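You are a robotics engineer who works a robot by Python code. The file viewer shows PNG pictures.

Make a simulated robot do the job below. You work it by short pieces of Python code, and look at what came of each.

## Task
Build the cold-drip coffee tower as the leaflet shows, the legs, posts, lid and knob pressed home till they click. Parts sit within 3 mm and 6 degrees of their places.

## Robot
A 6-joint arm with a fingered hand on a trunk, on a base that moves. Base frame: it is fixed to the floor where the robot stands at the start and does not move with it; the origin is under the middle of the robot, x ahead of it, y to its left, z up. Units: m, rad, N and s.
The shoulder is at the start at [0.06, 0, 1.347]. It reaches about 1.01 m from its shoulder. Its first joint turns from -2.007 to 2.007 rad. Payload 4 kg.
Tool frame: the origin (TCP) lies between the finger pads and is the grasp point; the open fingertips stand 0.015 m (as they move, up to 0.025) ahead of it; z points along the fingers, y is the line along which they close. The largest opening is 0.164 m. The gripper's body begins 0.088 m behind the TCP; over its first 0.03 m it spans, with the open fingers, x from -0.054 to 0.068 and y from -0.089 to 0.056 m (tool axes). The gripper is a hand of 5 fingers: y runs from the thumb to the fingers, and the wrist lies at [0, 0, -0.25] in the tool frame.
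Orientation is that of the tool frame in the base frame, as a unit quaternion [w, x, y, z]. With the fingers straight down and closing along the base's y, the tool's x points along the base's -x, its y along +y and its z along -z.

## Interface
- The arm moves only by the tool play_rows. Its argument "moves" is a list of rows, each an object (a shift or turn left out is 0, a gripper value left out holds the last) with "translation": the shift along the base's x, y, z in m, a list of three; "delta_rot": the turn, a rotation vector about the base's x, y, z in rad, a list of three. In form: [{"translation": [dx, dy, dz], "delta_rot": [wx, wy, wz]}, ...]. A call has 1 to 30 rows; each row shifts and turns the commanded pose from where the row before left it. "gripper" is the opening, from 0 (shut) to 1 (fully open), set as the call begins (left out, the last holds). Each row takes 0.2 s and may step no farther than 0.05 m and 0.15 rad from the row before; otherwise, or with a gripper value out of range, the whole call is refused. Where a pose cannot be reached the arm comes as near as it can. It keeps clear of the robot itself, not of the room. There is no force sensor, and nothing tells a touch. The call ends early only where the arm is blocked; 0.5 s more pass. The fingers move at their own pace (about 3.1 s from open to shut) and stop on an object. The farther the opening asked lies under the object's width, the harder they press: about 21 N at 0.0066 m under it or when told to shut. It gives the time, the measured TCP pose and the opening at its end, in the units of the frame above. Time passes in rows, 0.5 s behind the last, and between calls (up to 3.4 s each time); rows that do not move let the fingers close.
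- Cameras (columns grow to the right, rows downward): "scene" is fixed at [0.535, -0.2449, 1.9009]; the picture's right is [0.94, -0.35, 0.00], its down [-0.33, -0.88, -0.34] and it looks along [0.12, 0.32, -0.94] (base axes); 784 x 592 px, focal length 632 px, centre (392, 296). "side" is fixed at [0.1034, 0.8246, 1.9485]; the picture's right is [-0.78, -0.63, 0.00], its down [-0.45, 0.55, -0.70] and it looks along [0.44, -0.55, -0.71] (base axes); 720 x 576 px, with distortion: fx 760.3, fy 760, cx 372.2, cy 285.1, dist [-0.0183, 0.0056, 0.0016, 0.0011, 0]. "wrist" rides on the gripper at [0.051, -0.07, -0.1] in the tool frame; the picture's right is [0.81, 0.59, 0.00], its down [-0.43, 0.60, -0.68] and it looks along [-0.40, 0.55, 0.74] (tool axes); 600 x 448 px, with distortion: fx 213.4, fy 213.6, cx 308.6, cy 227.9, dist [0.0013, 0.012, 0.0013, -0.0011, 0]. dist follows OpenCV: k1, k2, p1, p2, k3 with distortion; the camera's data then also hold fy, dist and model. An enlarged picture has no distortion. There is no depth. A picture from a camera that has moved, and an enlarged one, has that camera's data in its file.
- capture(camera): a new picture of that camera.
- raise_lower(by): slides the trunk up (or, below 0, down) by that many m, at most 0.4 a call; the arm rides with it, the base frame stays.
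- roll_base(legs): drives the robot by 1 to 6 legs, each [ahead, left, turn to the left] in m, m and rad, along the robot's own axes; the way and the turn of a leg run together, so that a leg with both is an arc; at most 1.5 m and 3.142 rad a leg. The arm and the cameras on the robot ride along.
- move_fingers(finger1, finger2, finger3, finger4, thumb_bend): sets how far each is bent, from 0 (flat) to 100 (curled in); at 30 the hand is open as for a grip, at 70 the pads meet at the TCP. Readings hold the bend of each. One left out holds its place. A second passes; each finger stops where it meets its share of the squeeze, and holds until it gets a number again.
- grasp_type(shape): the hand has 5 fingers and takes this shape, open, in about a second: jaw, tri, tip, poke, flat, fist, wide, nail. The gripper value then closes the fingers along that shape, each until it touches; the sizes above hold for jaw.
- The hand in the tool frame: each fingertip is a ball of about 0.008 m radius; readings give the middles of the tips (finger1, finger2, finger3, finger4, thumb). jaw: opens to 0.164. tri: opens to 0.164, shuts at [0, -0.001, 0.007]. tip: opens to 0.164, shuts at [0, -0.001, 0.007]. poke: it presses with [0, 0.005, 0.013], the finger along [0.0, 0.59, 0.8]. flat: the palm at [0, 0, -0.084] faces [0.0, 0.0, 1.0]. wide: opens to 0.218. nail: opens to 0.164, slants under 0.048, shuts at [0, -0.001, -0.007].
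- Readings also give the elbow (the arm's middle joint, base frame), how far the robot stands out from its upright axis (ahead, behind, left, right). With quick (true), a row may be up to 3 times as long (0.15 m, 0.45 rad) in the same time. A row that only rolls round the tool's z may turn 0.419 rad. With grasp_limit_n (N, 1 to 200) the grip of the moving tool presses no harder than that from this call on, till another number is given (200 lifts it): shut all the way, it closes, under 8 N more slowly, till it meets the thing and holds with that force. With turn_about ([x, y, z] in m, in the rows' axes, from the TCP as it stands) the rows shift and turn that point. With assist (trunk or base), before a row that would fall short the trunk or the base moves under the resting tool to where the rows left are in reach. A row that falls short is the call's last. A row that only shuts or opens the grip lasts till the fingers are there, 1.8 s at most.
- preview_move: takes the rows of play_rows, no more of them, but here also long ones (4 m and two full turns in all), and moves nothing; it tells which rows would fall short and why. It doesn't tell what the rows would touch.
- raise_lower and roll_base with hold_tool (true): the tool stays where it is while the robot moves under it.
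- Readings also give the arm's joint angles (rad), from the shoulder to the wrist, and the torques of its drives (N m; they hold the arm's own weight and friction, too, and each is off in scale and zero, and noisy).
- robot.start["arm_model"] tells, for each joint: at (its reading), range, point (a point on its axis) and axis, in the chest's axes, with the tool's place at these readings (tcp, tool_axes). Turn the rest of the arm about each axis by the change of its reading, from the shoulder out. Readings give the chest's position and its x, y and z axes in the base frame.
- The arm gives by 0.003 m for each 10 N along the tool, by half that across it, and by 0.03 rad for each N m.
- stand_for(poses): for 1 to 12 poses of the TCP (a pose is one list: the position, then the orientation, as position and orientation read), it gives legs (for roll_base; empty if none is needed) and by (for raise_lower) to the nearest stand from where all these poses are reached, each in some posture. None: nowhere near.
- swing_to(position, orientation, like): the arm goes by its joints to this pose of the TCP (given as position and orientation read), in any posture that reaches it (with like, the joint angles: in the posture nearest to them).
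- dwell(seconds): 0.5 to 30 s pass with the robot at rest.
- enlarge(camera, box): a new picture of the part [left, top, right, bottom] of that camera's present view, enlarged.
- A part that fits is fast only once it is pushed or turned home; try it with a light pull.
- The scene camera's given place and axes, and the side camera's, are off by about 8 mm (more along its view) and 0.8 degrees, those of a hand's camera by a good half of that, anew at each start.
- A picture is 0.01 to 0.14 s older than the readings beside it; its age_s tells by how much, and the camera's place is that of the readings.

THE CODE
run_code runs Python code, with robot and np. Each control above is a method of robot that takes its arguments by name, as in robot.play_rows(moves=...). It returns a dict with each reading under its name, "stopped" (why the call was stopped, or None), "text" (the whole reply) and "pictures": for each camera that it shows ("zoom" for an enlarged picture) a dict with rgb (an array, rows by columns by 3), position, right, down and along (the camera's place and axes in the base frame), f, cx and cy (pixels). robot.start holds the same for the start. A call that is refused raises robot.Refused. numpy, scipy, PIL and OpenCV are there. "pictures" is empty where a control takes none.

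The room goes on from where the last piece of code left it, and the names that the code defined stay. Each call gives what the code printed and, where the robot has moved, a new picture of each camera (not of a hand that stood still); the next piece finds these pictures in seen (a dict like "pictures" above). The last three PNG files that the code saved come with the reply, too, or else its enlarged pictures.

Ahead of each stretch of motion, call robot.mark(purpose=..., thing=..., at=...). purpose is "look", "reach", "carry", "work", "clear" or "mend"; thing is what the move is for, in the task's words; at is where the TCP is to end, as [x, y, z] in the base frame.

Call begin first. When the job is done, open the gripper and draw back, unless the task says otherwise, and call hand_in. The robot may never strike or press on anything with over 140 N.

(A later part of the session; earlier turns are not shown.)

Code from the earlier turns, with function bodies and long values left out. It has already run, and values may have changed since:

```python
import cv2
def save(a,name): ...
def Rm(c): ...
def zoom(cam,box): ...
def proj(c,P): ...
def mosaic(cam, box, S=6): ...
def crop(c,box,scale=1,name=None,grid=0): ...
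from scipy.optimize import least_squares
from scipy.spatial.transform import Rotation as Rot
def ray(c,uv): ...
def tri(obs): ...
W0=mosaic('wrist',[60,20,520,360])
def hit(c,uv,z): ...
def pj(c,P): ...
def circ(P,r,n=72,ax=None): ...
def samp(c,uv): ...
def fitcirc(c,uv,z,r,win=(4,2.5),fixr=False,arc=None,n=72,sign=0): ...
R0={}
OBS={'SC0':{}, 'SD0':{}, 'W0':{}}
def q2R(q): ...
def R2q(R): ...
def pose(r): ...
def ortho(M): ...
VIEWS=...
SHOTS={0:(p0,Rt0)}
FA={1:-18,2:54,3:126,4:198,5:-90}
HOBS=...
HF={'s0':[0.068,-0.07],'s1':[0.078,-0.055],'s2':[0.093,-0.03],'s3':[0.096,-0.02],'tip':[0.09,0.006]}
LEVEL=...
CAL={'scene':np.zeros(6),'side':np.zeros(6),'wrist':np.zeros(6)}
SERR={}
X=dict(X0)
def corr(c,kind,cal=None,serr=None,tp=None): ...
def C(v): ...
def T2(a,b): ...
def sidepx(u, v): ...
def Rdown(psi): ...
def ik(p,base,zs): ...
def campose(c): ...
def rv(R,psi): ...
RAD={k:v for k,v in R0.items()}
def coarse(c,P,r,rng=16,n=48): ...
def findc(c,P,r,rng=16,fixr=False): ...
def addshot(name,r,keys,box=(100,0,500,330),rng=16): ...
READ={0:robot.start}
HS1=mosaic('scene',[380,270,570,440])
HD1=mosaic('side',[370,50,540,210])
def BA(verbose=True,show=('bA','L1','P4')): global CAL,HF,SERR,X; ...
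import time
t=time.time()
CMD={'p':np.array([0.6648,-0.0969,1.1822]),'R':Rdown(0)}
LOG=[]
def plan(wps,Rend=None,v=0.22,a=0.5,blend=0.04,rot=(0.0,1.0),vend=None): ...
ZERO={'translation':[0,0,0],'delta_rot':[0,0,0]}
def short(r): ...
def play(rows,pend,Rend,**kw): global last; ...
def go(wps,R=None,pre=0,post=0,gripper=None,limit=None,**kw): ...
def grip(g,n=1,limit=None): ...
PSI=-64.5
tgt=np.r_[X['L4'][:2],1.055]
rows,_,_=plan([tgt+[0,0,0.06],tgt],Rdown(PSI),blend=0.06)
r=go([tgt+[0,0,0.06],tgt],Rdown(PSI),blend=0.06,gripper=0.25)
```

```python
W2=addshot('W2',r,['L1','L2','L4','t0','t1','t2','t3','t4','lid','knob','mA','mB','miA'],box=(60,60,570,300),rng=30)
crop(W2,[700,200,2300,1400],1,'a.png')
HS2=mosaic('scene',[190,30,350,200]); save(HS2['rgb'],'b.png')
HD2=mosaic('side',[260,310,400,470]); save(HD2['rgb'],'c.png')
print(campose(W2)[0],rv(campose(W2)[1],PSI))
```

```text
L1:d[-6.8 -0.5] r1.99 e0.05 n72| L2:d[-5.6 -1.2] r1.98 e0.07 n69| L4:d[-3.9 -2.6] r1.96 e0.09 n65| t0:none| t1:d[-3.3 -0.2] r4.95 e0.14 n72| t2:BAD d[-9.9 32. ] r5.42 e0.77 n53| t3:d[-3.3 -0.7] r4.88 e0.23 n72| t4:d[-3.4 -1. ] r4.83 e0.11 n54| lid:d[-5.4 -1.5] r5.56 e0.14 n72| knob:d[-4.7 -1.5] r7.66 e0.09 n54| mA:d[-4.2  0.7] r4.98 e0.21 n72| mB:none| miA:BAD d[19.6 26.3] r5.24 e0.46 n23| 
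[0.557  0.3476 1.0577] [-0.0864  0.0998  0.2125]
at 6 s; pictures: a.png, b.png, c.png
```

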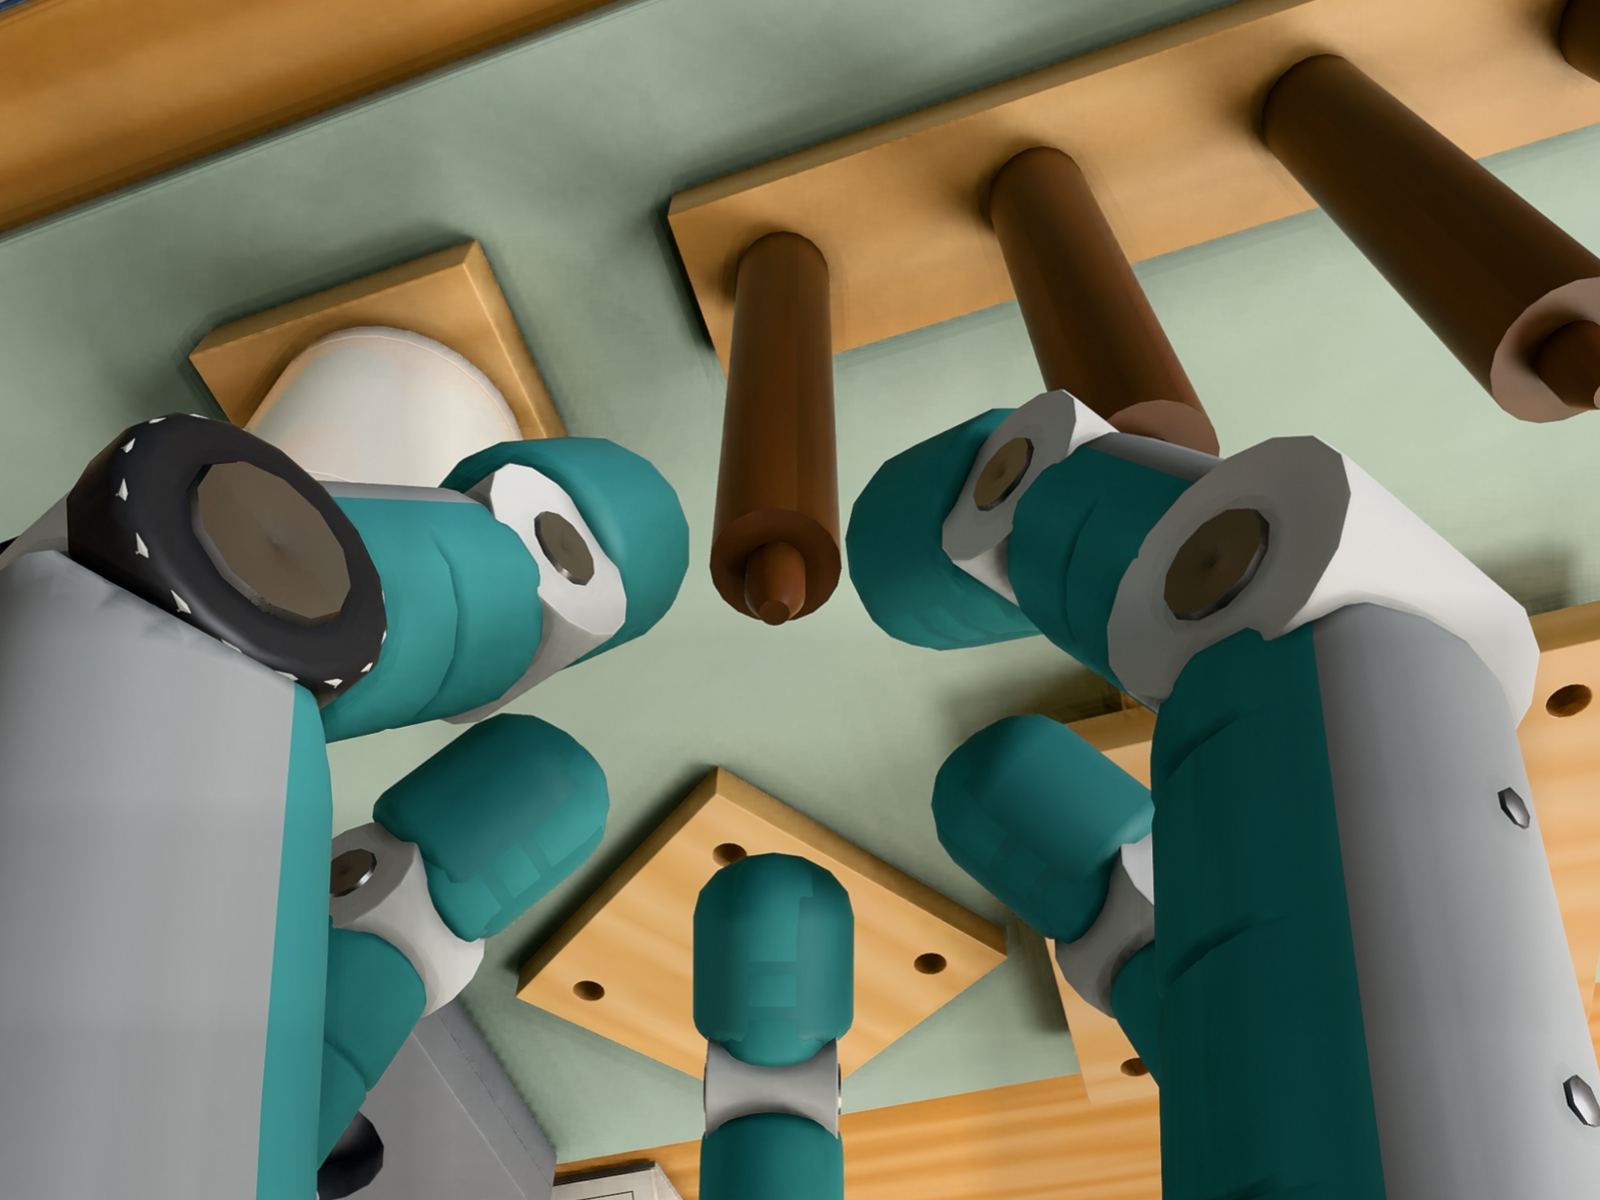

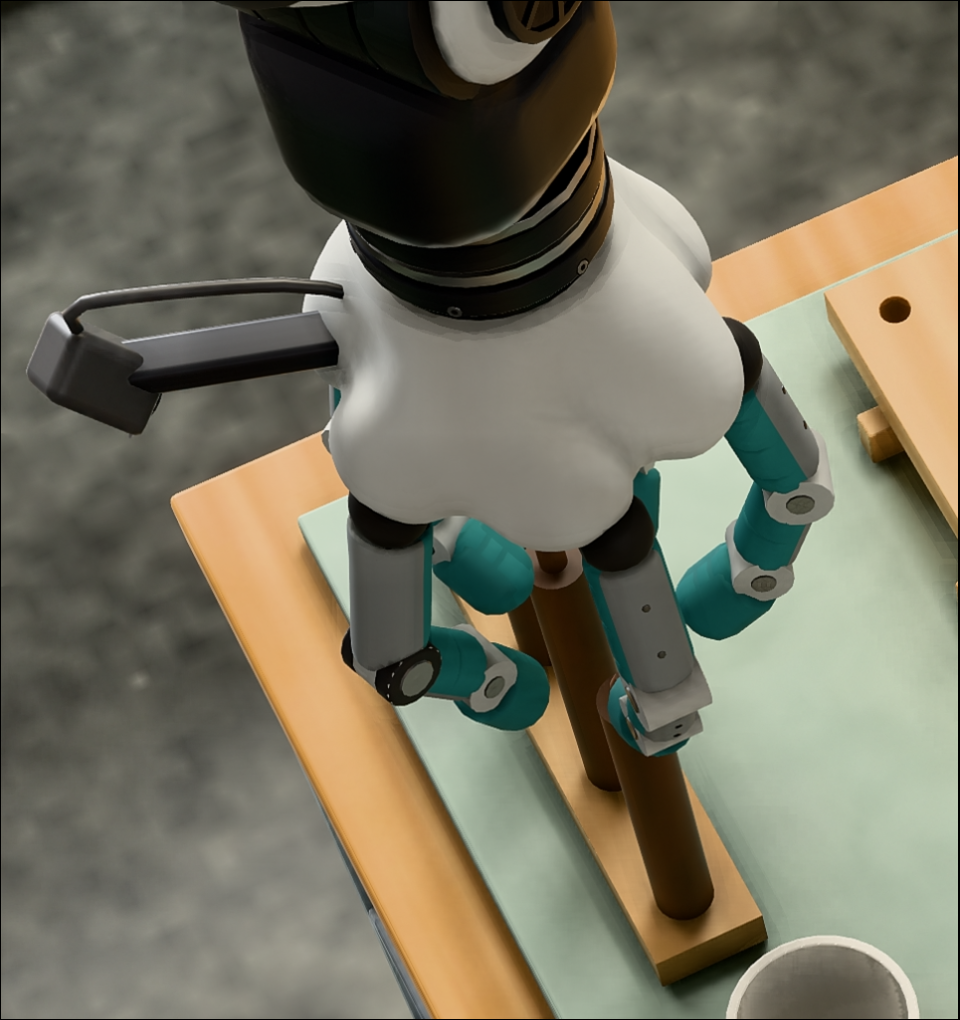

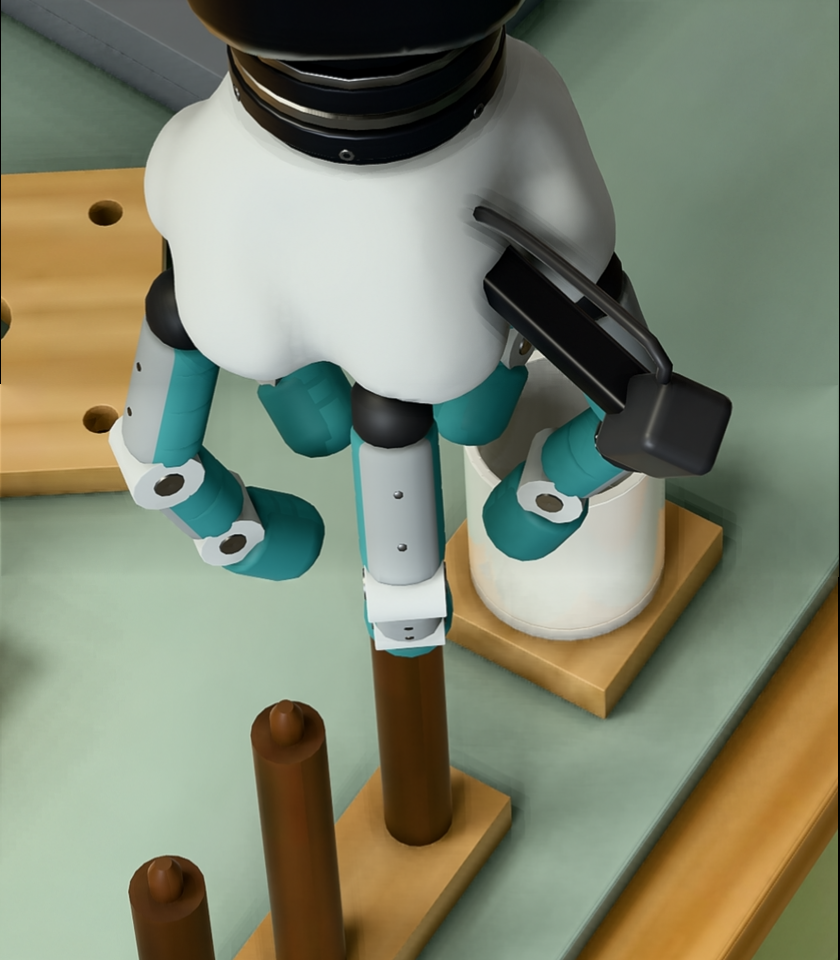

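```python
VIEWS['HS2']=dict(c=HS2,kind='scene',shot=2);VIEWS['HD2']=dict(c=HD2,kind='side',shot=2)
HF={k:np.r_[v,0.0] if len(v)==2 else v for k,v in HF.items()}
HF.update(s0b=np.array([0.06,-0.07,0]),s1b=np.array([0.065,-0.056,0]),dipb=np.array([0.045,-0.008,0.009]),pipb=np.array([0.065,-0.04,0.011]))
o=np.array([700,200])
new=[('HS2',4,'s0b',(646,608),1.5),('HS2',4,'s1b',(661,654),1.5),('HD2',1,'s0b',(398,494),1.5),('HD2',1,'s1b',(402,547),1.5),('HD2',2,'s0b',(139,367),2),('HD2',2,'s1b',(130,411),2),
('W2',1,'s1b',o+(1514,806),10),('W2',1,'s0b',o+(1580,1100),12),
('W2',5,'dipb',o+(565,547),5),('W2',1,'dipb',o+(1003,474),5),('W2',4,'dipb',o+(353,871),4),('W2',1,'pipb',o+(1215,565),8),
('HS2',5,'dipb',(495,686),1.5),('HS2',3,'dipb',(763,583),1.5),('HS2',3,'pipb',(799,504),1.5),('HD2',2,'dipb',(233,544),1.5),('HD2',5,'dipb',(548,502),1.5),('HD2',2,'pipb',(169,484),1.5)]
HOBS+=[(v,f,k,np.array(uv,float),s) for v,f,k,uv,s in new]
def fastcorr(c,kind,cal,serr=None,tp=None):
    if '_R' not in c: c['_R']=ortho(Rm(c))
    d=cal[kind];R=c['_R'];R2=cv2.Rodrigues(d[3:].copy())[0]@R;p=c['position']+d[:3]@R
    if serr is not None:
        dR=cv2.Rodrigues(serr[3:].copy())[0];p=tp+dR@(p-tp)+serr[:3];R2=R2@dR.T
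    return p,R2,c['f'],np.array([c['cx']-.5,c['cy']-.5])
def fpj(cam,P):
    q=(P-cam[0])@cam[1].T;return cam[2]*q[:,:2]/q[:,2:]+cam[3]
def BA(verbose=True,show=('bA','L1','P4')):
    global CAL,SERR,X,HF
    ks=[k for k in X if sum(k in OBS[v] for v in OBS)>0]; sh=list(SHOTS); hk=list(HF); ki={k:i for i,k in enumerate(ks)}
    x0=np.concatenate([CAL['scene'],CAL['side'],CAL['wrist']]+[SERR.get(s,np.zeros(6)) for s in sh]+[X[k] for k in ks]+[HF[k] for k in hk])
    rd={s:np.r_[pose(READ[s])[0]-SHOTS[s][0],Rot.from_matrix(pose(READ[s])[1]@SHOTS[s][1].T).as_rotvec()] for s in sh}
    O={v:(np.array([ki[k] for k in o]),np.array([o[k][0] for k in o]),np.array([o[k][1] for k in o]),list(o)) for v,o in OBS.items() if o}
    HO={}
    for v in set(h[0] for h in HOBS):
        l=[h for h in HOBS if h[0]==v];a=np.radians([FA[h[1]] for h in l]);u=np.stack([np.cos(a),np.sin(a),0*a],1);n=np.stack([-np.sin(a),np.cos(a),0*a],1)
        p,R=SHOTS[VIEWS[v]['shot']];ct=R.T@(VIEWS[v]['c']['position']-p);n=n*np.sign(n@ct)[:,None]*np.array([h[2][1:3]=='ip' and h[2]!='tip' for h in l])[:,None]
        HO[v]=(np.array([hk.index(h[2]) for h in l]),u,n,np.array([h[3] for h in l]),np.array([h[4] for h in l]),[f'{h[1]}{h[2]}' for h in l])
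    LV=[(np.array([ki[k] for k in g if k in ki]),sg) for g,sg in LEVEL]
    def un(x):
        cal={'scene':x[:6],'side':x[6:12],'wrist':x[12:18]};i=18
        se={s:x[i+6*j:i+6*j+6] for j,s in enumerate(sh)};i+=6*len(sh)
        return cal,se,x[i:i+3*len(ks)].reshape(-1,3),x[i+3*len(ks):].reshape(-1,3)
    def f(x,lab=None):
        cal,se,P,H=un(x);r=[]
        cams={v:(fastcorr(V['c'],V['kind'],cal,se[V['shot']],SHOTS[V['shot']][0]) if V['kind']=='wrist' else fastcorr(V['c'],V['kind'],cal)) for v,V in VIEWS.items()}
        for v,(ii,uv,sg,nm) in O.items():
            e=fpj(cams[v],P[ii])-uv;r.append((e/sg[:,None]).ravel())
            if lab is not None: lab+=[(v,k,e[i],sg[i]) for i,k in enumerate(nm)]
        for v,(ii,u,n,uv,sg,nm) in HO.items():
            s=VIEWS[v]['shot'];p=SHOTS[s][0]+se[s][:3];R=cv2.Rodrigues(se[s][3:].copy())[0]@SHOTS[s][1];h=H[ii]
            e=fpj(cams[v],p+(u*h[:,:1]+n*h[:,2:]+np.array([0,0,1.])*h[:,1:2])@R.T)-uv;r.append((e/sg[:,None]).ravel())
            if lab is not None: lab+=[(v,k,e[i],sg[i]) for i,k in enumerate(nm)]
        r.append((H[hk.index('tip')][:2]-[0.09,0.0055])/[0.001,0.001]);r.append((H[:,2]-0.009)/0.02)
        for ii,sg in LV: z=P[ii,2];r.append((z-z.mean())/sg)
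        for k in('scene','side'): r.append(cal[k]/[.006,.006,.012,.01,.01,.01])
        r.append(cal['wrist']/[.003,.003,.005,.006,.006,.006])
        for s in sh:
            sg=np.array([.0008,.0008,.0006,.003,.003,.003])
            r.append(se[s]/sg); r.append((se[s]-rd[s])/sg)
        return np.concatenate(r)
    so=least_squares(f,x0,loss='soft_l1',f_scale=1.5,x_scale=1e-3,max_nfev=30,ftol=1e-5)
    CAL,SERR,P,H=un(so.x);X.update({k:P[i] for k,i in ki.items()});HF={k:H[i] for i,k in enumerate(hk)}
    lab=[];f(so.x,lab)
    if verbose:
        print('cost',round(so.cost,1),'n',len(so.fun));
        for k in CAL: print(k,CAL[k][:3]*1000,np.degrees(CAL[k][3:]))
        for s in sh: print('shot',s,SHOTS[s][0]+SERR[s][:3],'true-cam',np.round(SERR[s][:3]*1000,2),np.round(np.degrees(SERR[s][3:]),2),'true-read',np.round((SERR[s]-rd[s])[:3]*1000,2),np.round(np.degrees((SERR[s]-rd[s])[3:]),2))
        print('big:',[(v,k,np.round(e,1).tolist()) for v,k,e,sg in lab if np.linalg.norm(e)/sg>2.5])
        cov=np.linalg.inv(so.jac.T@so.jac);sd=np.sqrt(np.diag(cov));_,_,Ps,_=un(sd)
        for k in show: print(k,X[k],'sd',np.round(Ps[ki[k]]*1000,2))
        print('spacing',np.linalg.norm(X['bA']-X['bB']),np.linalg.norm(X['t1']-X['t2']),np.linalg.norm(X['L1']-X['L4'])/3)
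t=time.time();BA(show=('bA','L4','P4'));print(time.time()-t,HF)
```

```text
cost 121.0 n 555
scene [-9.4209 11.1777 -7.0552] [ 0.2077  0.7767 -0.1849]
side [4.9339 1.9047 6.0052] [ 0.449  -0.3516 -0.1734]
wrist [ 2.0891 -2.2638 -5.4709] [0.2095 0.047  0.2743]
shot 0 [ 0.502  -0.1318  1.1824] true-cam [ 1.19  0.33 -0.29] [0.1  0.12 0.06] true-read [-0.74 -0.22  0.11] [-0.04 -0.04 -0.05]
shot 1 [ 0.6646 -0.097   1.1821] true-cam [ 0.16 -0.59 -0.22] [-0.06 -0.02  0.07] true-read [-0.8   0.33  0.05] [-0.06 -0.06 -0.03]
shot 2 [0.5575 0.3476 1.0577] true-cam [ 0.45 -0.01  0.01] [0.03 0.02 0.13] true-read [0.08 0.26 0.38] [0.04 0.06 0.01]
big: [('SC0', 'mcA', [-3.5, 0.6]), ('HS2', '5dipb', [-3.1, 14.4]), ('HS2', '3dipb', [-10.9, -0.1]), ('HD2', '2dipb', [9.9, -4.9]), ('HD2', '5dipb', [10.7, 12.8]), ('W2', '5dipb', [-4.6, -46.0]), ('W2', '1dipb', [-30.9, 28.9])]
bA [0.7389 0.1807 0.9232] sd [0.5  0.47 1.2 ]
L4 [0.5593 0.3469 1.0214] sd [0.5  0.56 1.16]
P4 [ 0.6439 -0.2972  1.0214] sd [0.58 0.63 1.17]
spacing 0.11594011558517403 0.0759054749597024 0.049925622127718484
8.554935455322266 {'s0': array([ 0.0634, -0.0778,  0.0092]), 's1': array([ 0.072 , -0.0654,  0.0092]), 's2': array([ 0.0865, -0.0375,  0.0092]), 's3': array([ 0.09  , -0.0281,  0.0092]), 'tip': array([0.0914, 0.0054, 0.0092]), 's0b': array([ 0.0588, -0.0719,  0.0092]), 's1b': array([ 0.0624, -0.0573,  0.0092]), 'dipb': array([ 0.0421, -0.0101,  0.0101]), 'pipb': array([ 0.0578, -0.0389,  0.0094])}
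at 6 s; pictures: none, as the robot has not moved
```

```python
HOBS=[(v,f,'dipT' if (f==5 and k=='dipb') else k,uv,s) for v,f,k,uv,s in HOBS]
HF['dipT']=HF['dipb'].copy()
OBS['SC0']['mcA']=(OBS['SC0']['mcA'][0],5)
BA(show=('bA','L4','P4'));print(HF)
print(CMD['p'], rv(Rot.from_rotvec(SERR[2][3:]).as_matrix()@SHOTS[2][1],PSI))
```

```text
cost 36.3 n 556
scene [-9.3194 11.3956 -6.9298] [ 0.1866  0.7822 -0.1921]
side [4.7401 1.8157 5.6928] [ 0.4553 -0.3536 -0.1786]
wrist [ 2.2232 -2.2351 -5.4378] [0.2293 0.0247 0.2618]
shot 0 [ 0.502  -0.1318  1.1824] true-cam [ 1.26  0.34 -0.31] [0.07 0.1  0.05] true-read [-0.67 -0.21  0.09] [-0.07 -0.06 -0.06]
shot 1 [ 0.6647 -0.097   1.182 ] true-cam [ 0.23 -0.6  -0.23] [-0.09 -0.05  0.06] true-read [-0.73  0.32  0.04] [-0.09 -0.08 -0.04]
shot 2 [0.5574 0.3476 1.0577] true-cam [ 0.36 -0.01  0.03] [0.01 0.04 0.12] true-read [-0.02  0.26  0.41] [0.03 0.08 0.  ]
big: []
bA [0.7389 0.1809 0.9232] sd [0.5  0.47 1.2 ]
L4 [0.5593 0.3471 1.0214] sd [0.49 0.56 1.16]
P4 [ 0.6439 -0.2971  1.0214] sd [0.58 0.63 1.17]
spacing 0.11594990468472853 0.07590754367092054 0.04995533951294284
{'s0': array([ 0.0634, -0.0779,  0.009 ]), 's1': array([ 0.072 , -0.0655,  0.009 ]), 's2': array([ 0.0864, -0.0376,  0.009 ]), 's3': array([ 0.09  , -0.0281,  0.009 ]), 'tip': array([0.0915, 0.0054, 0.009 ]), 's0b': array([ 0.0589, -0.0721,  0.009 ]), 's1b': array([ 0.0625, -0.0575,  0.009 ]), 'dipb': array([ 0.0445, -0.0066,  0.008 ]), 'pipb': array([ 0.058 , -0.0391,  0.0094]), 'dipT': array([ 0.0389, -0.0112,  0.0081])}
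[0.5595 0.3475 1.055 ] [-0.0718  0.139   0.3331]
at 6 s; pictures: none, as the robot has not moved
```

```python
def wpose(keys,box=(60,60,570,300),rng=20,c=None,quiet=False,extra=None):
    # true tool pose from the wrist picture and known features
    if c is None: c=mosaic('wrist',list(box))
    pc,Rc=campose(c); cc=corr(c,'wrist'); ob={}; t=''
    for k in keys:
        f=findc(cc,X[k],RAD[k],rng)
        if f is None: continue
        good=f['res']<0.35 and abs(f['r']/RAD[k]-1)<0.07 and f['n']>45
        if good: ob[k]=f['uv']
    kk=list(ob)
    pr,Rr=pose(last); rd=np.r_[pr-pc,Rot.from_matrix(Rr@Rc.T).as_rotvec()]; sg=np.array([.0008,.0008,.0006,.003,.003,.003])
    def f(x):
        e=(fpj(fastcorr(c,'wrist',CAL,x,pc),np.array([X[k] for k in kk]))-np.array([ob[k] for k in kk])).ravel()/0.6 if kk else np.zeros(0)
        return np.r_[e,x/sg,(x-rd)/sg]
    so=least_squares(f,np.zeros(6),loss='soft_l1',x_scale=1e-3); x=so.x
    p=pc+x[:3];R=Rot.from_rotvec(x[3:]).as_matrix()@Rc
    sd=np.sqrt(np.diag(np.linalg.inv(so.jac.T@so.jac)))
    if not quiet: print('wpose',p,'true-cmd',np.round((p-CMD['p'])*1000,2),'rot',np.round(np.degrees(Rot.from_matrix(R@CMD['R'].T).as_rotvec()),2),'sd',np.round(sd[:3]*1000,2),'res',{k:round(float(np.hypot(*so.fun[2*i:2*i+2])*0.6),1) for i,k in enumerate(kk)})
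    return p,R,corr(c,'wrist',CAL,x,pc)
OFF=np.array([-0.0021,0.0001,0.0027])  # true - commanded
tgt=np.r_[X['L4'][:2],0.9825]
robot.mark(purpose='reach',thing='leg',at=[float(x) for x in tgt])
g=tgt-OFF
r=go([np.r_[g[:2],1.04],g],v=0.12,blend=0.01)
p,R,cw=wpose(['L1','L2','L3','L4','t0','t1','t2','t3','t4','lid','knob','mA','mD','miD','m0','bA','bD'],box=(30,60,590,400))
print('leg - tcp',(X['L4']-p)*1000)
crop(cw,[700,200,2600,1800],0.7,'a.png')
```

```text
t=7.2 stop=None pos=[0.5599 0.3458 0.9823] read-cmd(mm)=[-1.5 -1.2  2.5] rot=[-0.29  0.18  0.33] gap=0.0408 bend=[60.0, 60.0, 60.0, 60.0, 60.0] chestz=1.3461
wpose [0.5599 0.3466 0.9805] true-cmd [-1.56 -0.39  0.73] rot [-0.18  0.26  0.33] sd [0.09 0.05 0.07] res {'L4': 0.0, 't1': 0.3, 't3': 0.1, 'lid': 0.3, 'knob': 0.2, 'mA': 0.2}
leg - tcp [-0.5379  0.4938 40.8511]
at 7 s; pictures: scene, wrist, side, a.png
```

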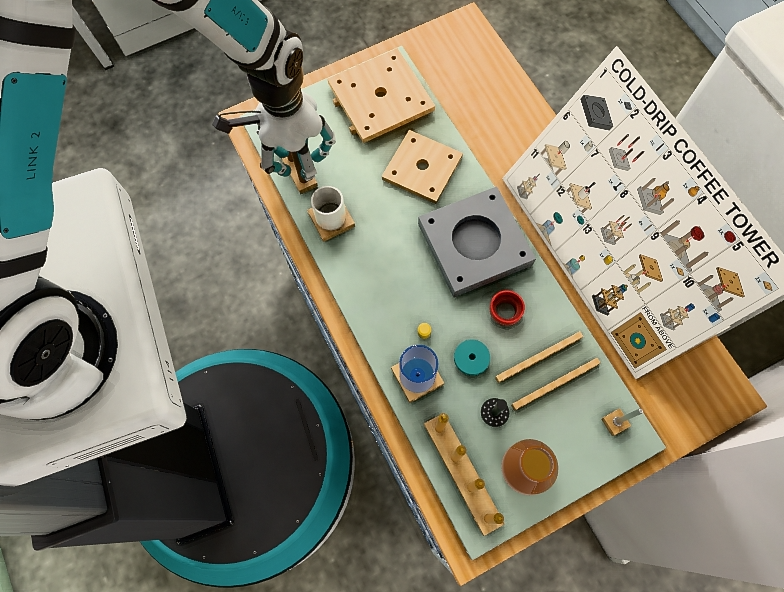

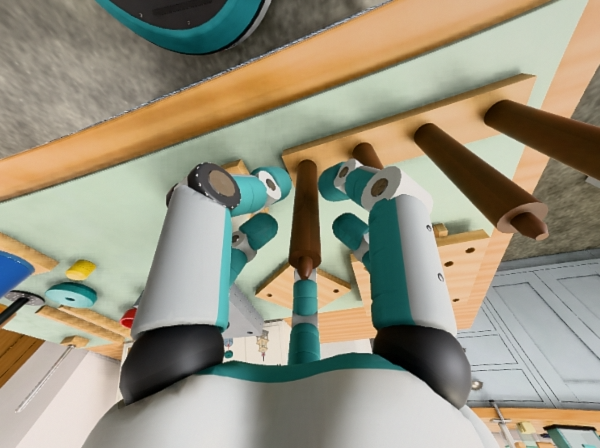

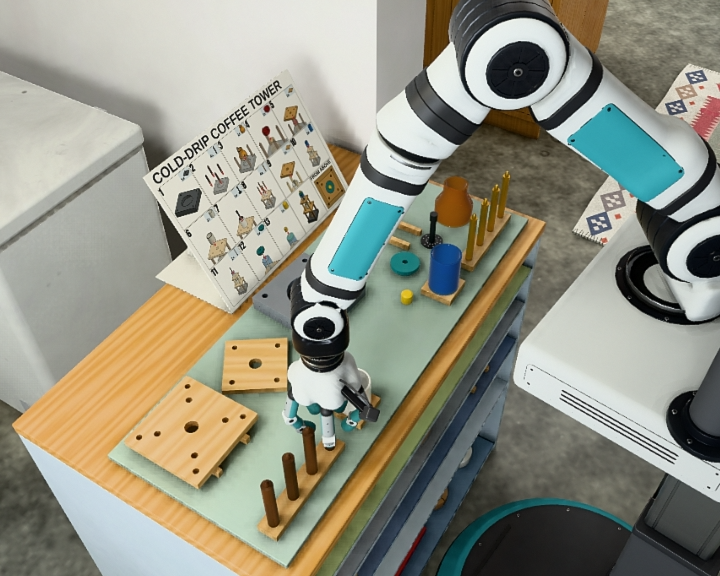

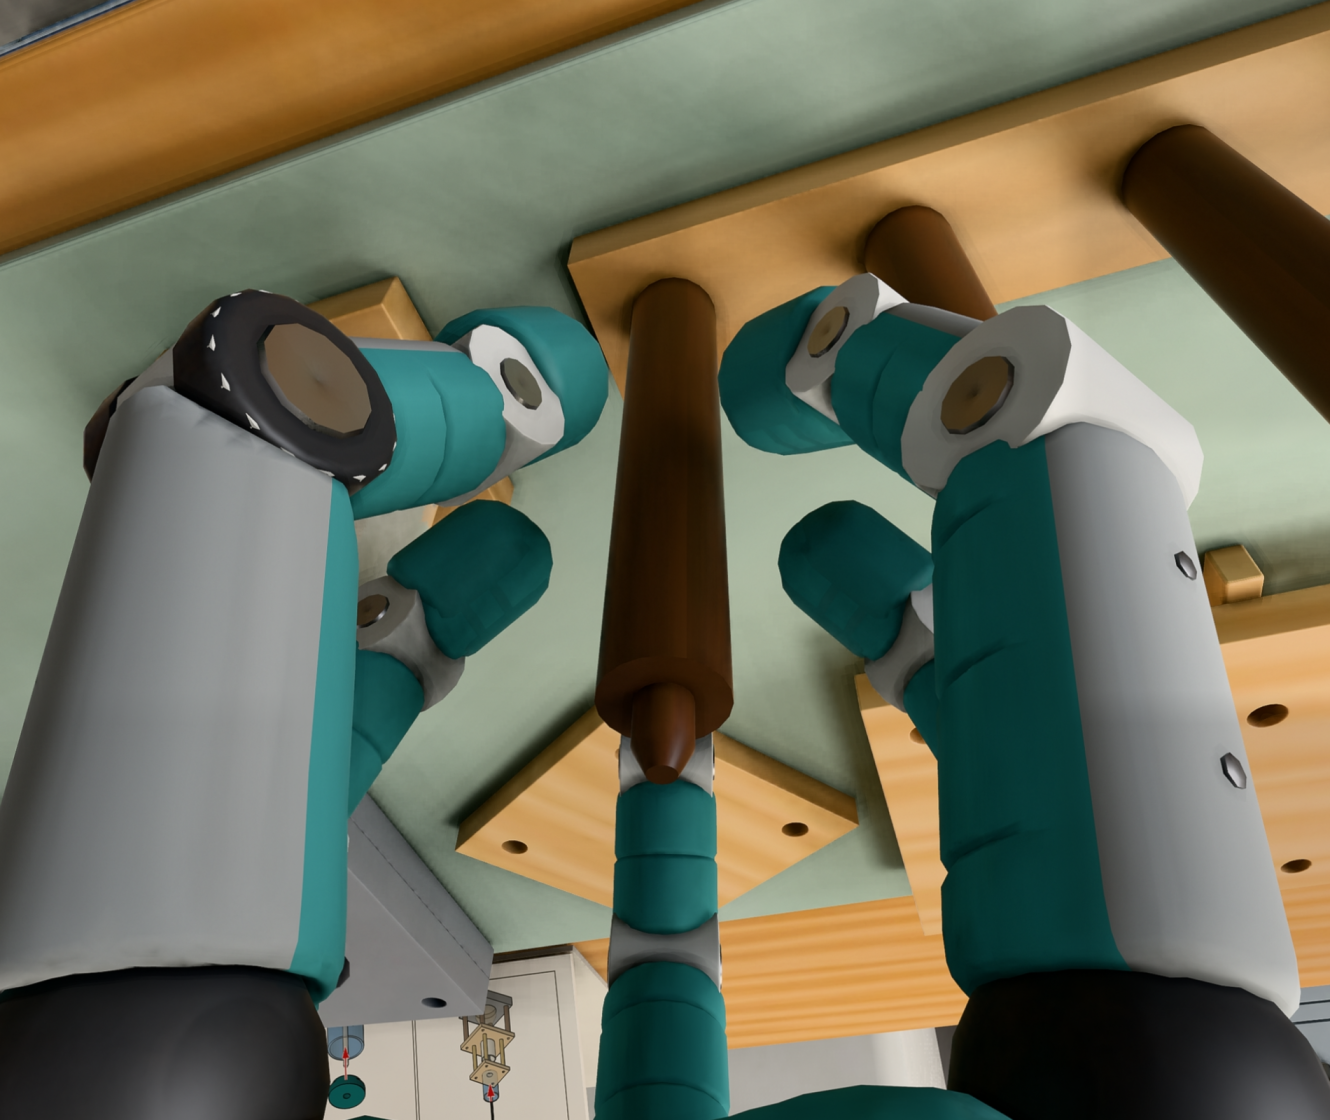

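```python
r=grip(0.0)
print(r['fingertips'])
p,R,cw=wpose(['L2','t1','t3','lid','knob','mA','bA'],box=(30,60,590,400))
crop(cw,[1100,300,2200,1500],1,'a.png')
```

```text
t=8.9 stop=None pos=[0.56   0.3459 0.9828] read-cmd(mm)=[-1.4 -1.1  3. ] rot=[-0.17  0.38  0.23] gap=0.0113 bend=[67.0, 67.0, 67.0, 68.0, 67.0] chestz=1.346
[[0.0137, -0.0043, 0.007], [0.0087, 0.0122, 0.0066], [-0.009, 0.0117, 0.007], [-0.0129, -0.0043, 0.0065], [-0.0003, -0.0128, 0.0058]]
wpose [0.56   0.3466 0.9812] true-cmd [-1.47 -0.34  1.41] rot [-0.11  0.25  0.35] sd [0.2  0.23 0.24] res {'t1': 0.5, 't3': 0.2, 'lid': 0.2, 'knob': 0.3, 'mA': 0.4}
at 9 s; pictures: scene, wrist, side, a.png
```

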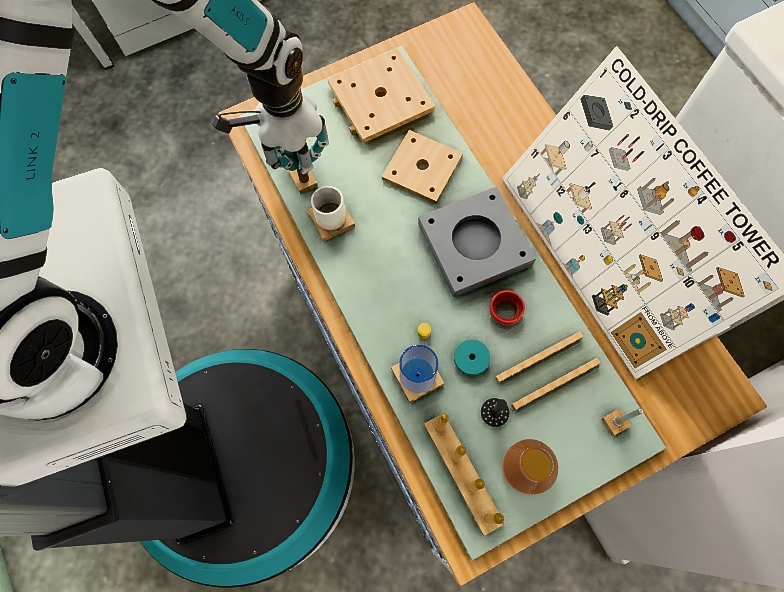

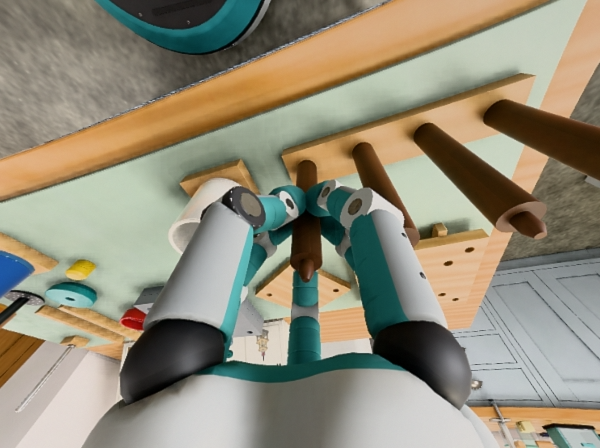

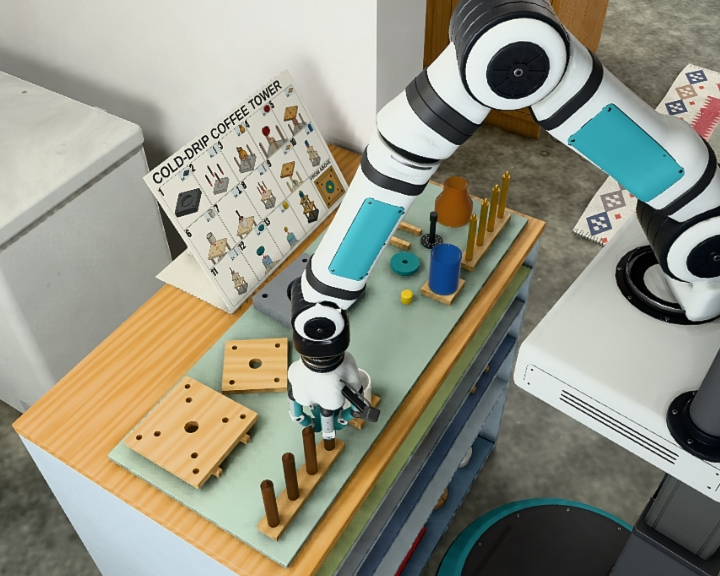

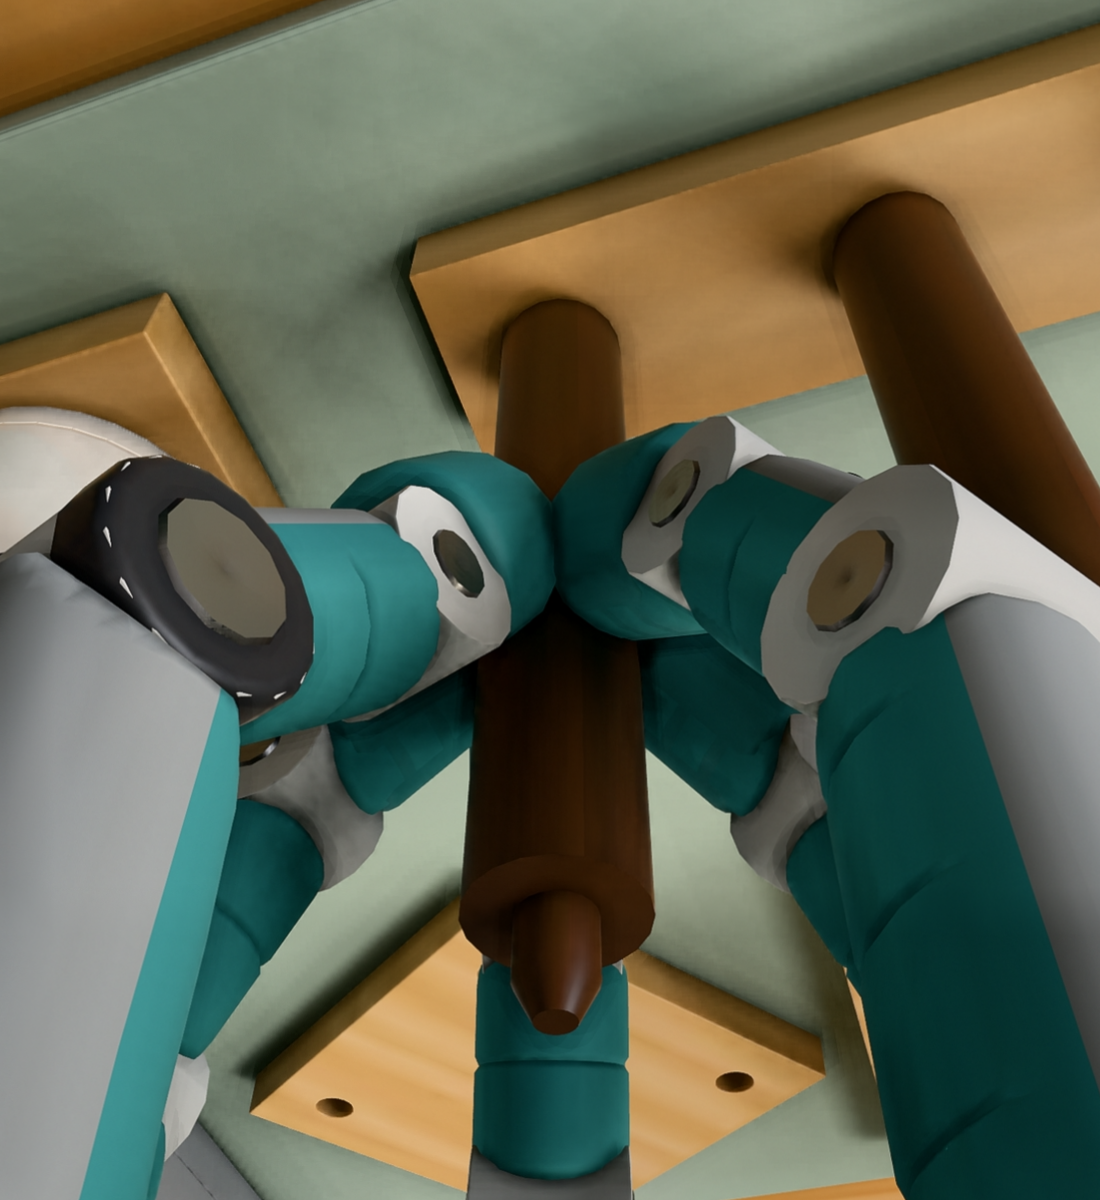

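```python
GZ=p[2]  # true TCP height with the leg standing in the rack
OFF=np.array([-0.0015,-0.0003,0.001])
RACKZ=0.9052; BZ=X['bB'][2]
tgt=np.r_[X['bB'][:2],GZ+(BZ-RACKZ)+0.020]
robot.mark(purpose='carry',thing='leg',at=[float(x) for x in tgt])
c0=CMD['p'].copy(); g=tgt-OFF
r=go([c0+[0,0,0.065],np.r_[g[:2],c0[2]+0.065],g],v=0.2,a=0.35,blend=[0.035,0.025])
p,R,cw=wpose(['bA','bB','bC','bD','t1','t2','t3','t4','t0','lid','knob','mC','mD'],box=(60,0,570,340))
crop(cw,[900,400,2100,1800],0.9,'a.png')
def zc(cam,P,half=0.06,name=None):
    c0=corr(robot.start['pictures'][cam],cam); uv=proj(c0,P)[0]; h=half*c0['f']/((np.array(P)-c0['position'])@c0['along'])
    H,W=c0['rgb'].shape[:2]
    box=[int(max(0,uv[0]-h)),int(max(0,uv[1]-h)),int(min(W,uv[0]+h)),int(min(H,uv[1]+h))]
    tw,th=int(W/6)+1,int(H/6)+1
    if box[2]-box[0]<tw: box[0]=int(np.clip(uv[0]-tw/2,0,W-tw));box[2]=box[0]+tw
    if box[3]-box[1]<th: box[1]=int(np.clip(uv[1]-th/2,0,H-th));box[3]=box[1]+th
    c=corr(mosaic(cam,box),cam)
    if name: save(c['rgb'],name)
    return c
cs=zc('scene',X['bB']+[0,0,0.04],0.09,'b.png'); cd=zc('side',X['bB']+[0,0,0.04],0.09,'c.png')
```

```text
t=11.9 stop=None pos=[0.8554 0.1861 1.018 ] read-cmd(mm)=[-0.9 -0.5 -0.2] rot=[-0.17  0.38  0.23] gap=0.0105 bend=[68.0, 67.0, 67.0, 68.0, 68.0] chestz=1.3467
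wpose [0.8544 0.1863 1.0185] true-cmd [-1.83 -0.35  0.4 ] rot [-0.17  0.32  0.36] sd [0.17 0.19 0.13] res {'bC': 0.2, 'bD': 0.1, 't2': 0.2, 't3': 0.3}
at 12 s; pictures: scene, wrist, side, a.png, b.png, c.png
```

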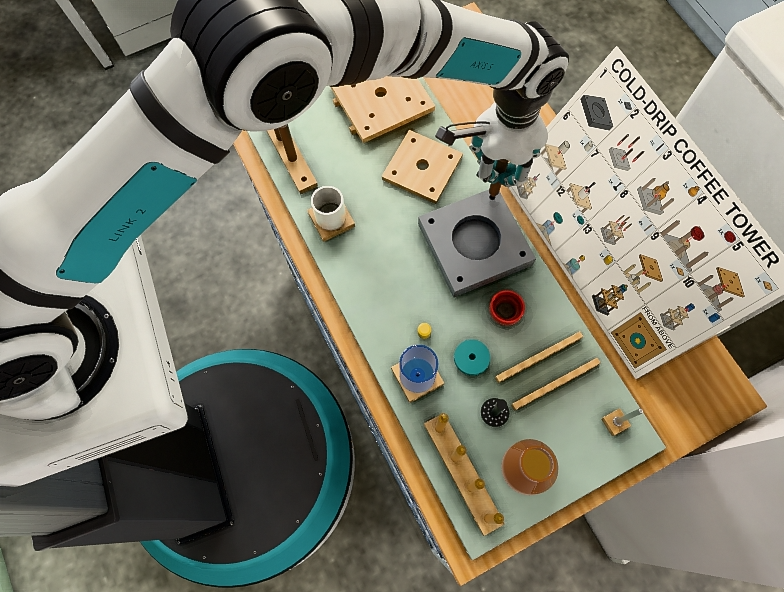

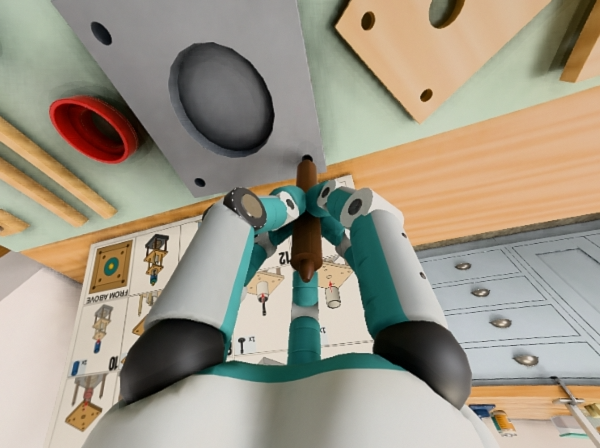

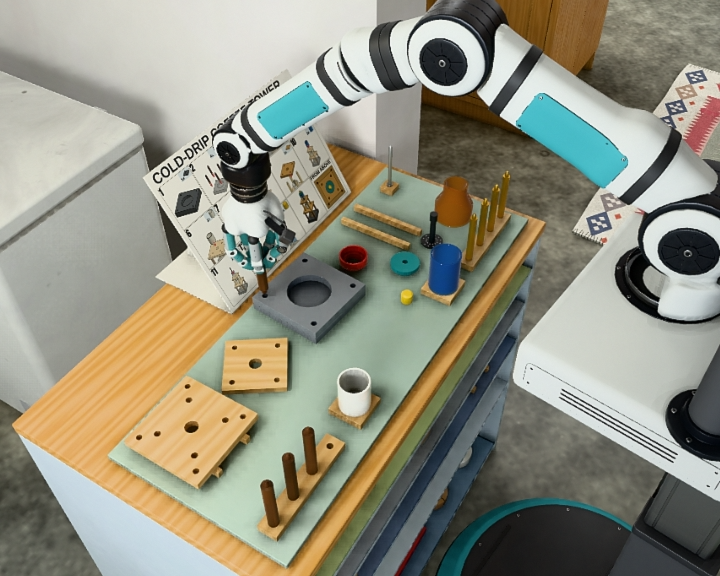

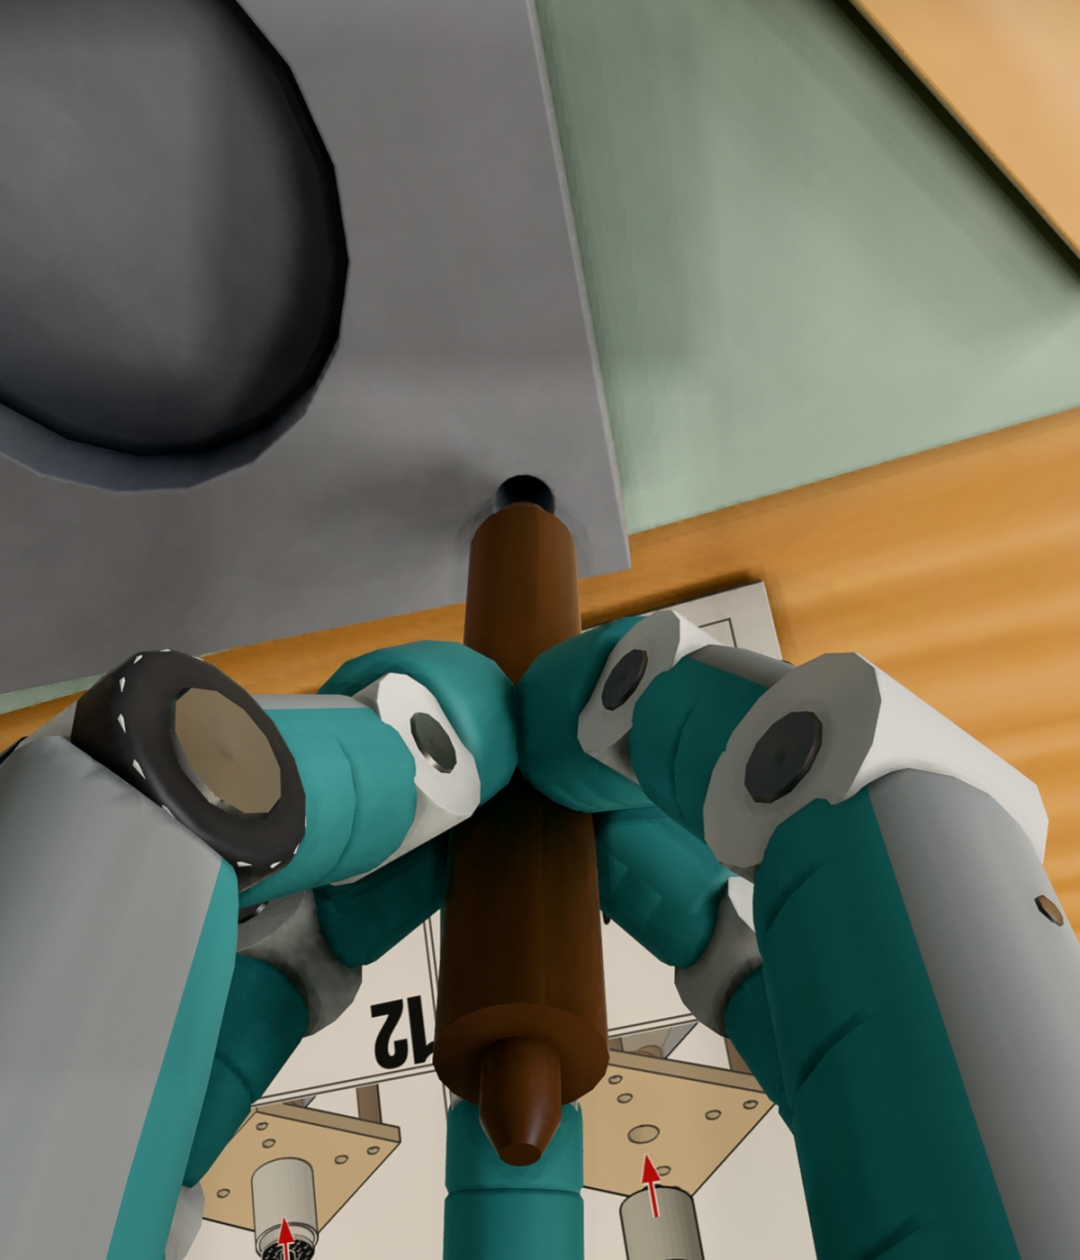

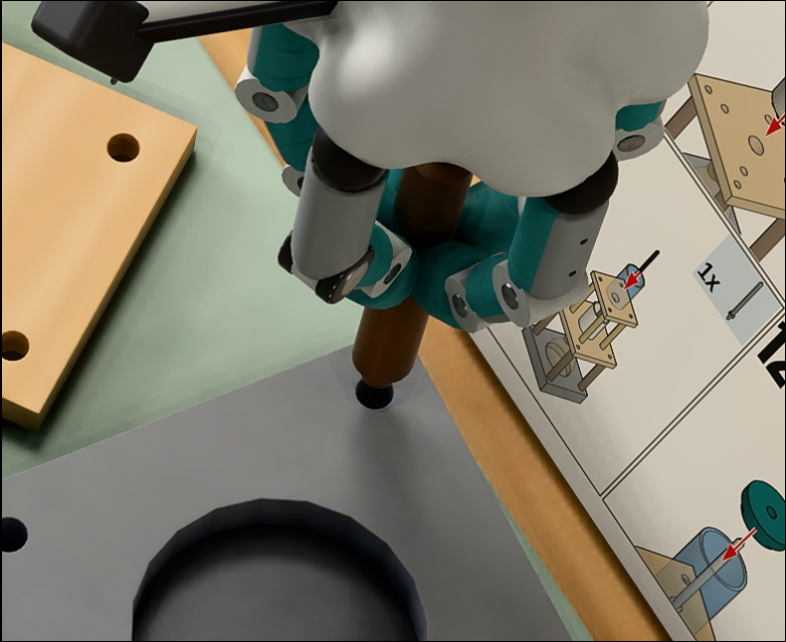

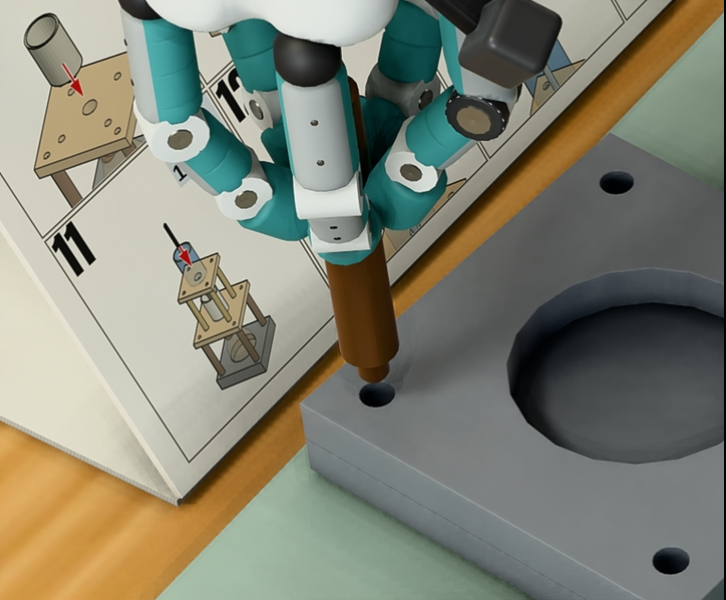

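```python
def edges(c,e,nn,w,thr=8):
    s=np.arange(-w-1,w+1.01,0.25)
    I=samp(c,e[:,None,:]+s[None,:,None]*nn[:,None,:]); g=np.linalg.norm(I[:,6:]-I[:,:-6],axis=2)
    sm=s[3:-3]; j=g.argmax(1); i=np.arange(len(e)); ok=(j>0)&(j<len(sm)-1)&(g.max(1)>thr)
    jj=np.clip(j,1,len(sm)-2);den=g[i,jj-1]-2*g[i,jj]+g[i,jj+1]; off=np.where(den<-1e-6,0.5*(g[i,jj-1]-g[i,jj+1])/np.minimum(den,-1e-6),0)
    H,W=c['rgb'].shape[:2]; ok&=(e[:,0]>8)&(e[:,0]<W-8)&(e[:,1]>8)&(e[:,1]<H-8)
    return e+(sm[jj]+off*0.25)[:,None]*nn,ok
def fitcyl(views,P0,r,slope=(0,0),wins=(8,4,2),pts=(),sl_sd=0.05,draw=None):
    # axis: point P0 (its z is kept) and slope dx/dz, dy/dz; views: (camera, [(z0,z1),...]); pts: (camera, uv, z) points on the axis
    x=np.r_[P0[:2],slope,r]; z0=P0[2]
    for w in wins:
        data=[]
        for c,zr in views:
            zs=np.concatenate([np.linspace(a,b,max(4,int((b-a)/0.001))) for a,b in zr]); ax=np.r_[x[2:4],1]; ax=ax/np.linalg.norm(ax)
            A=np.stack([x[0]+x[2]*(zs-z0),x[1]+x[3]*(zs-z0),zs],1); v=c['position']-A; v-=np.outer(v@ax,ax); d=np.linalg.norm(v,axis=1)[:,None]; v/=d; n=np.cross(ax,v)
            for sgn in(1,-1):
                Q=A+x[4]*(v*x[4]/d+sgn*n*np.sqrt(1-(x[4]/d)**2)); e=pj(c,Q); tg=pj(c,Q+ax*1e-3)-e; nn=np.stack([tg[:,1],-tg[:,0]],1); nn/=np.linalg.norm(nn,axis=1)[:,None]
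                E,ok=edges(c,e,nn,w); 
                if ok.sum(): data.append((c,np.array([ray(c,u) for u in E[ok]]),np.linalg.norm(A[ok]-c['position'],axis=1)/c['f'],E[ok]))
        def f(x):
            ax=np.r_[x[2:4],1];A=np.r_[x[:2],z0];o=[]
            for c,Dr,px,_ in data:
                m=np.cross(Dr,ax);m/=np.linalg.norm(m,axis=1)[:,None]; o.append((np.abs(m@(A-c['position']))-x[4])/px)
            for c,uv,z in pts: o.append(3*(pj(c,A+ax*(z-z0))[0]-uv))
            o.append((x[2:4]-slope)/sl_sd); o.append([(x[4]-r)/0.00003])
            return np.concatenate(o)
        so=least_squares(f,x,loss='cauchy',f_scale=0.7 if w<3 else 1.5,x_scale=[1e-3,1e-3,1e-2,1e-2,1e-3]);x=so.x
    i=0;st=[]
    for c,Dr,px,E in data:
        rr=so.fun[i:i+len(Dr)];i+=len(Dr);st.append(f'{(np.abs(rr)<1).sum()}/{len(rr)}:{np.median(rr):.1f}')
    print('cyl',x[:2],'tilt deg',np.round(np.degrees(x[2:4]),2),'r',round(x[4]*1000,2),st,np.round(so.fun[i:-3]/3,1))
    return x
zb=BZ+0.020-0.0008
tipz=zb+(X['L4'][2]-RACKZ)
ft=findc(cw,np.r_[p[:2],tipz],0.00196,rng=30); print(ft['P'],ft['r'],ft['res'])
x=fitcyl([(cw,[(zb+0.003,zb+0.022),(zb+0.085,zb+0.102)]),(cs,[(zb+0.002,zb+0.03)]),(cd,[(zb+0.002,zb+0.035)])],np.r_[p[:2],zb-0.012],0.0089)
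print('offset peg-hole mm',(x[:2]-X['bB'][:2])*1000, 'tip',x[:2]+x[2:4]*(tipz-zb+0.012))
crop(cd,[310,300,440,430],6,'c.png');
```

```text
[0.8577 0.1871 1.0585] 0.001983000426473233 0.2340304153363479
cyl [0.8543 0.1865] tilt deg [0.79 0.12] r 8.88 ['22/26:0.4', '0/19:-1.6', '28/28:-0.2', '23/23:0.2', '29/33:-0.5', '29/30:0.4'] []
offset peg-hole mm [-0.4708  0.1817] tip [0.856  0.1868]
at 12 s; pictures: c.png
```

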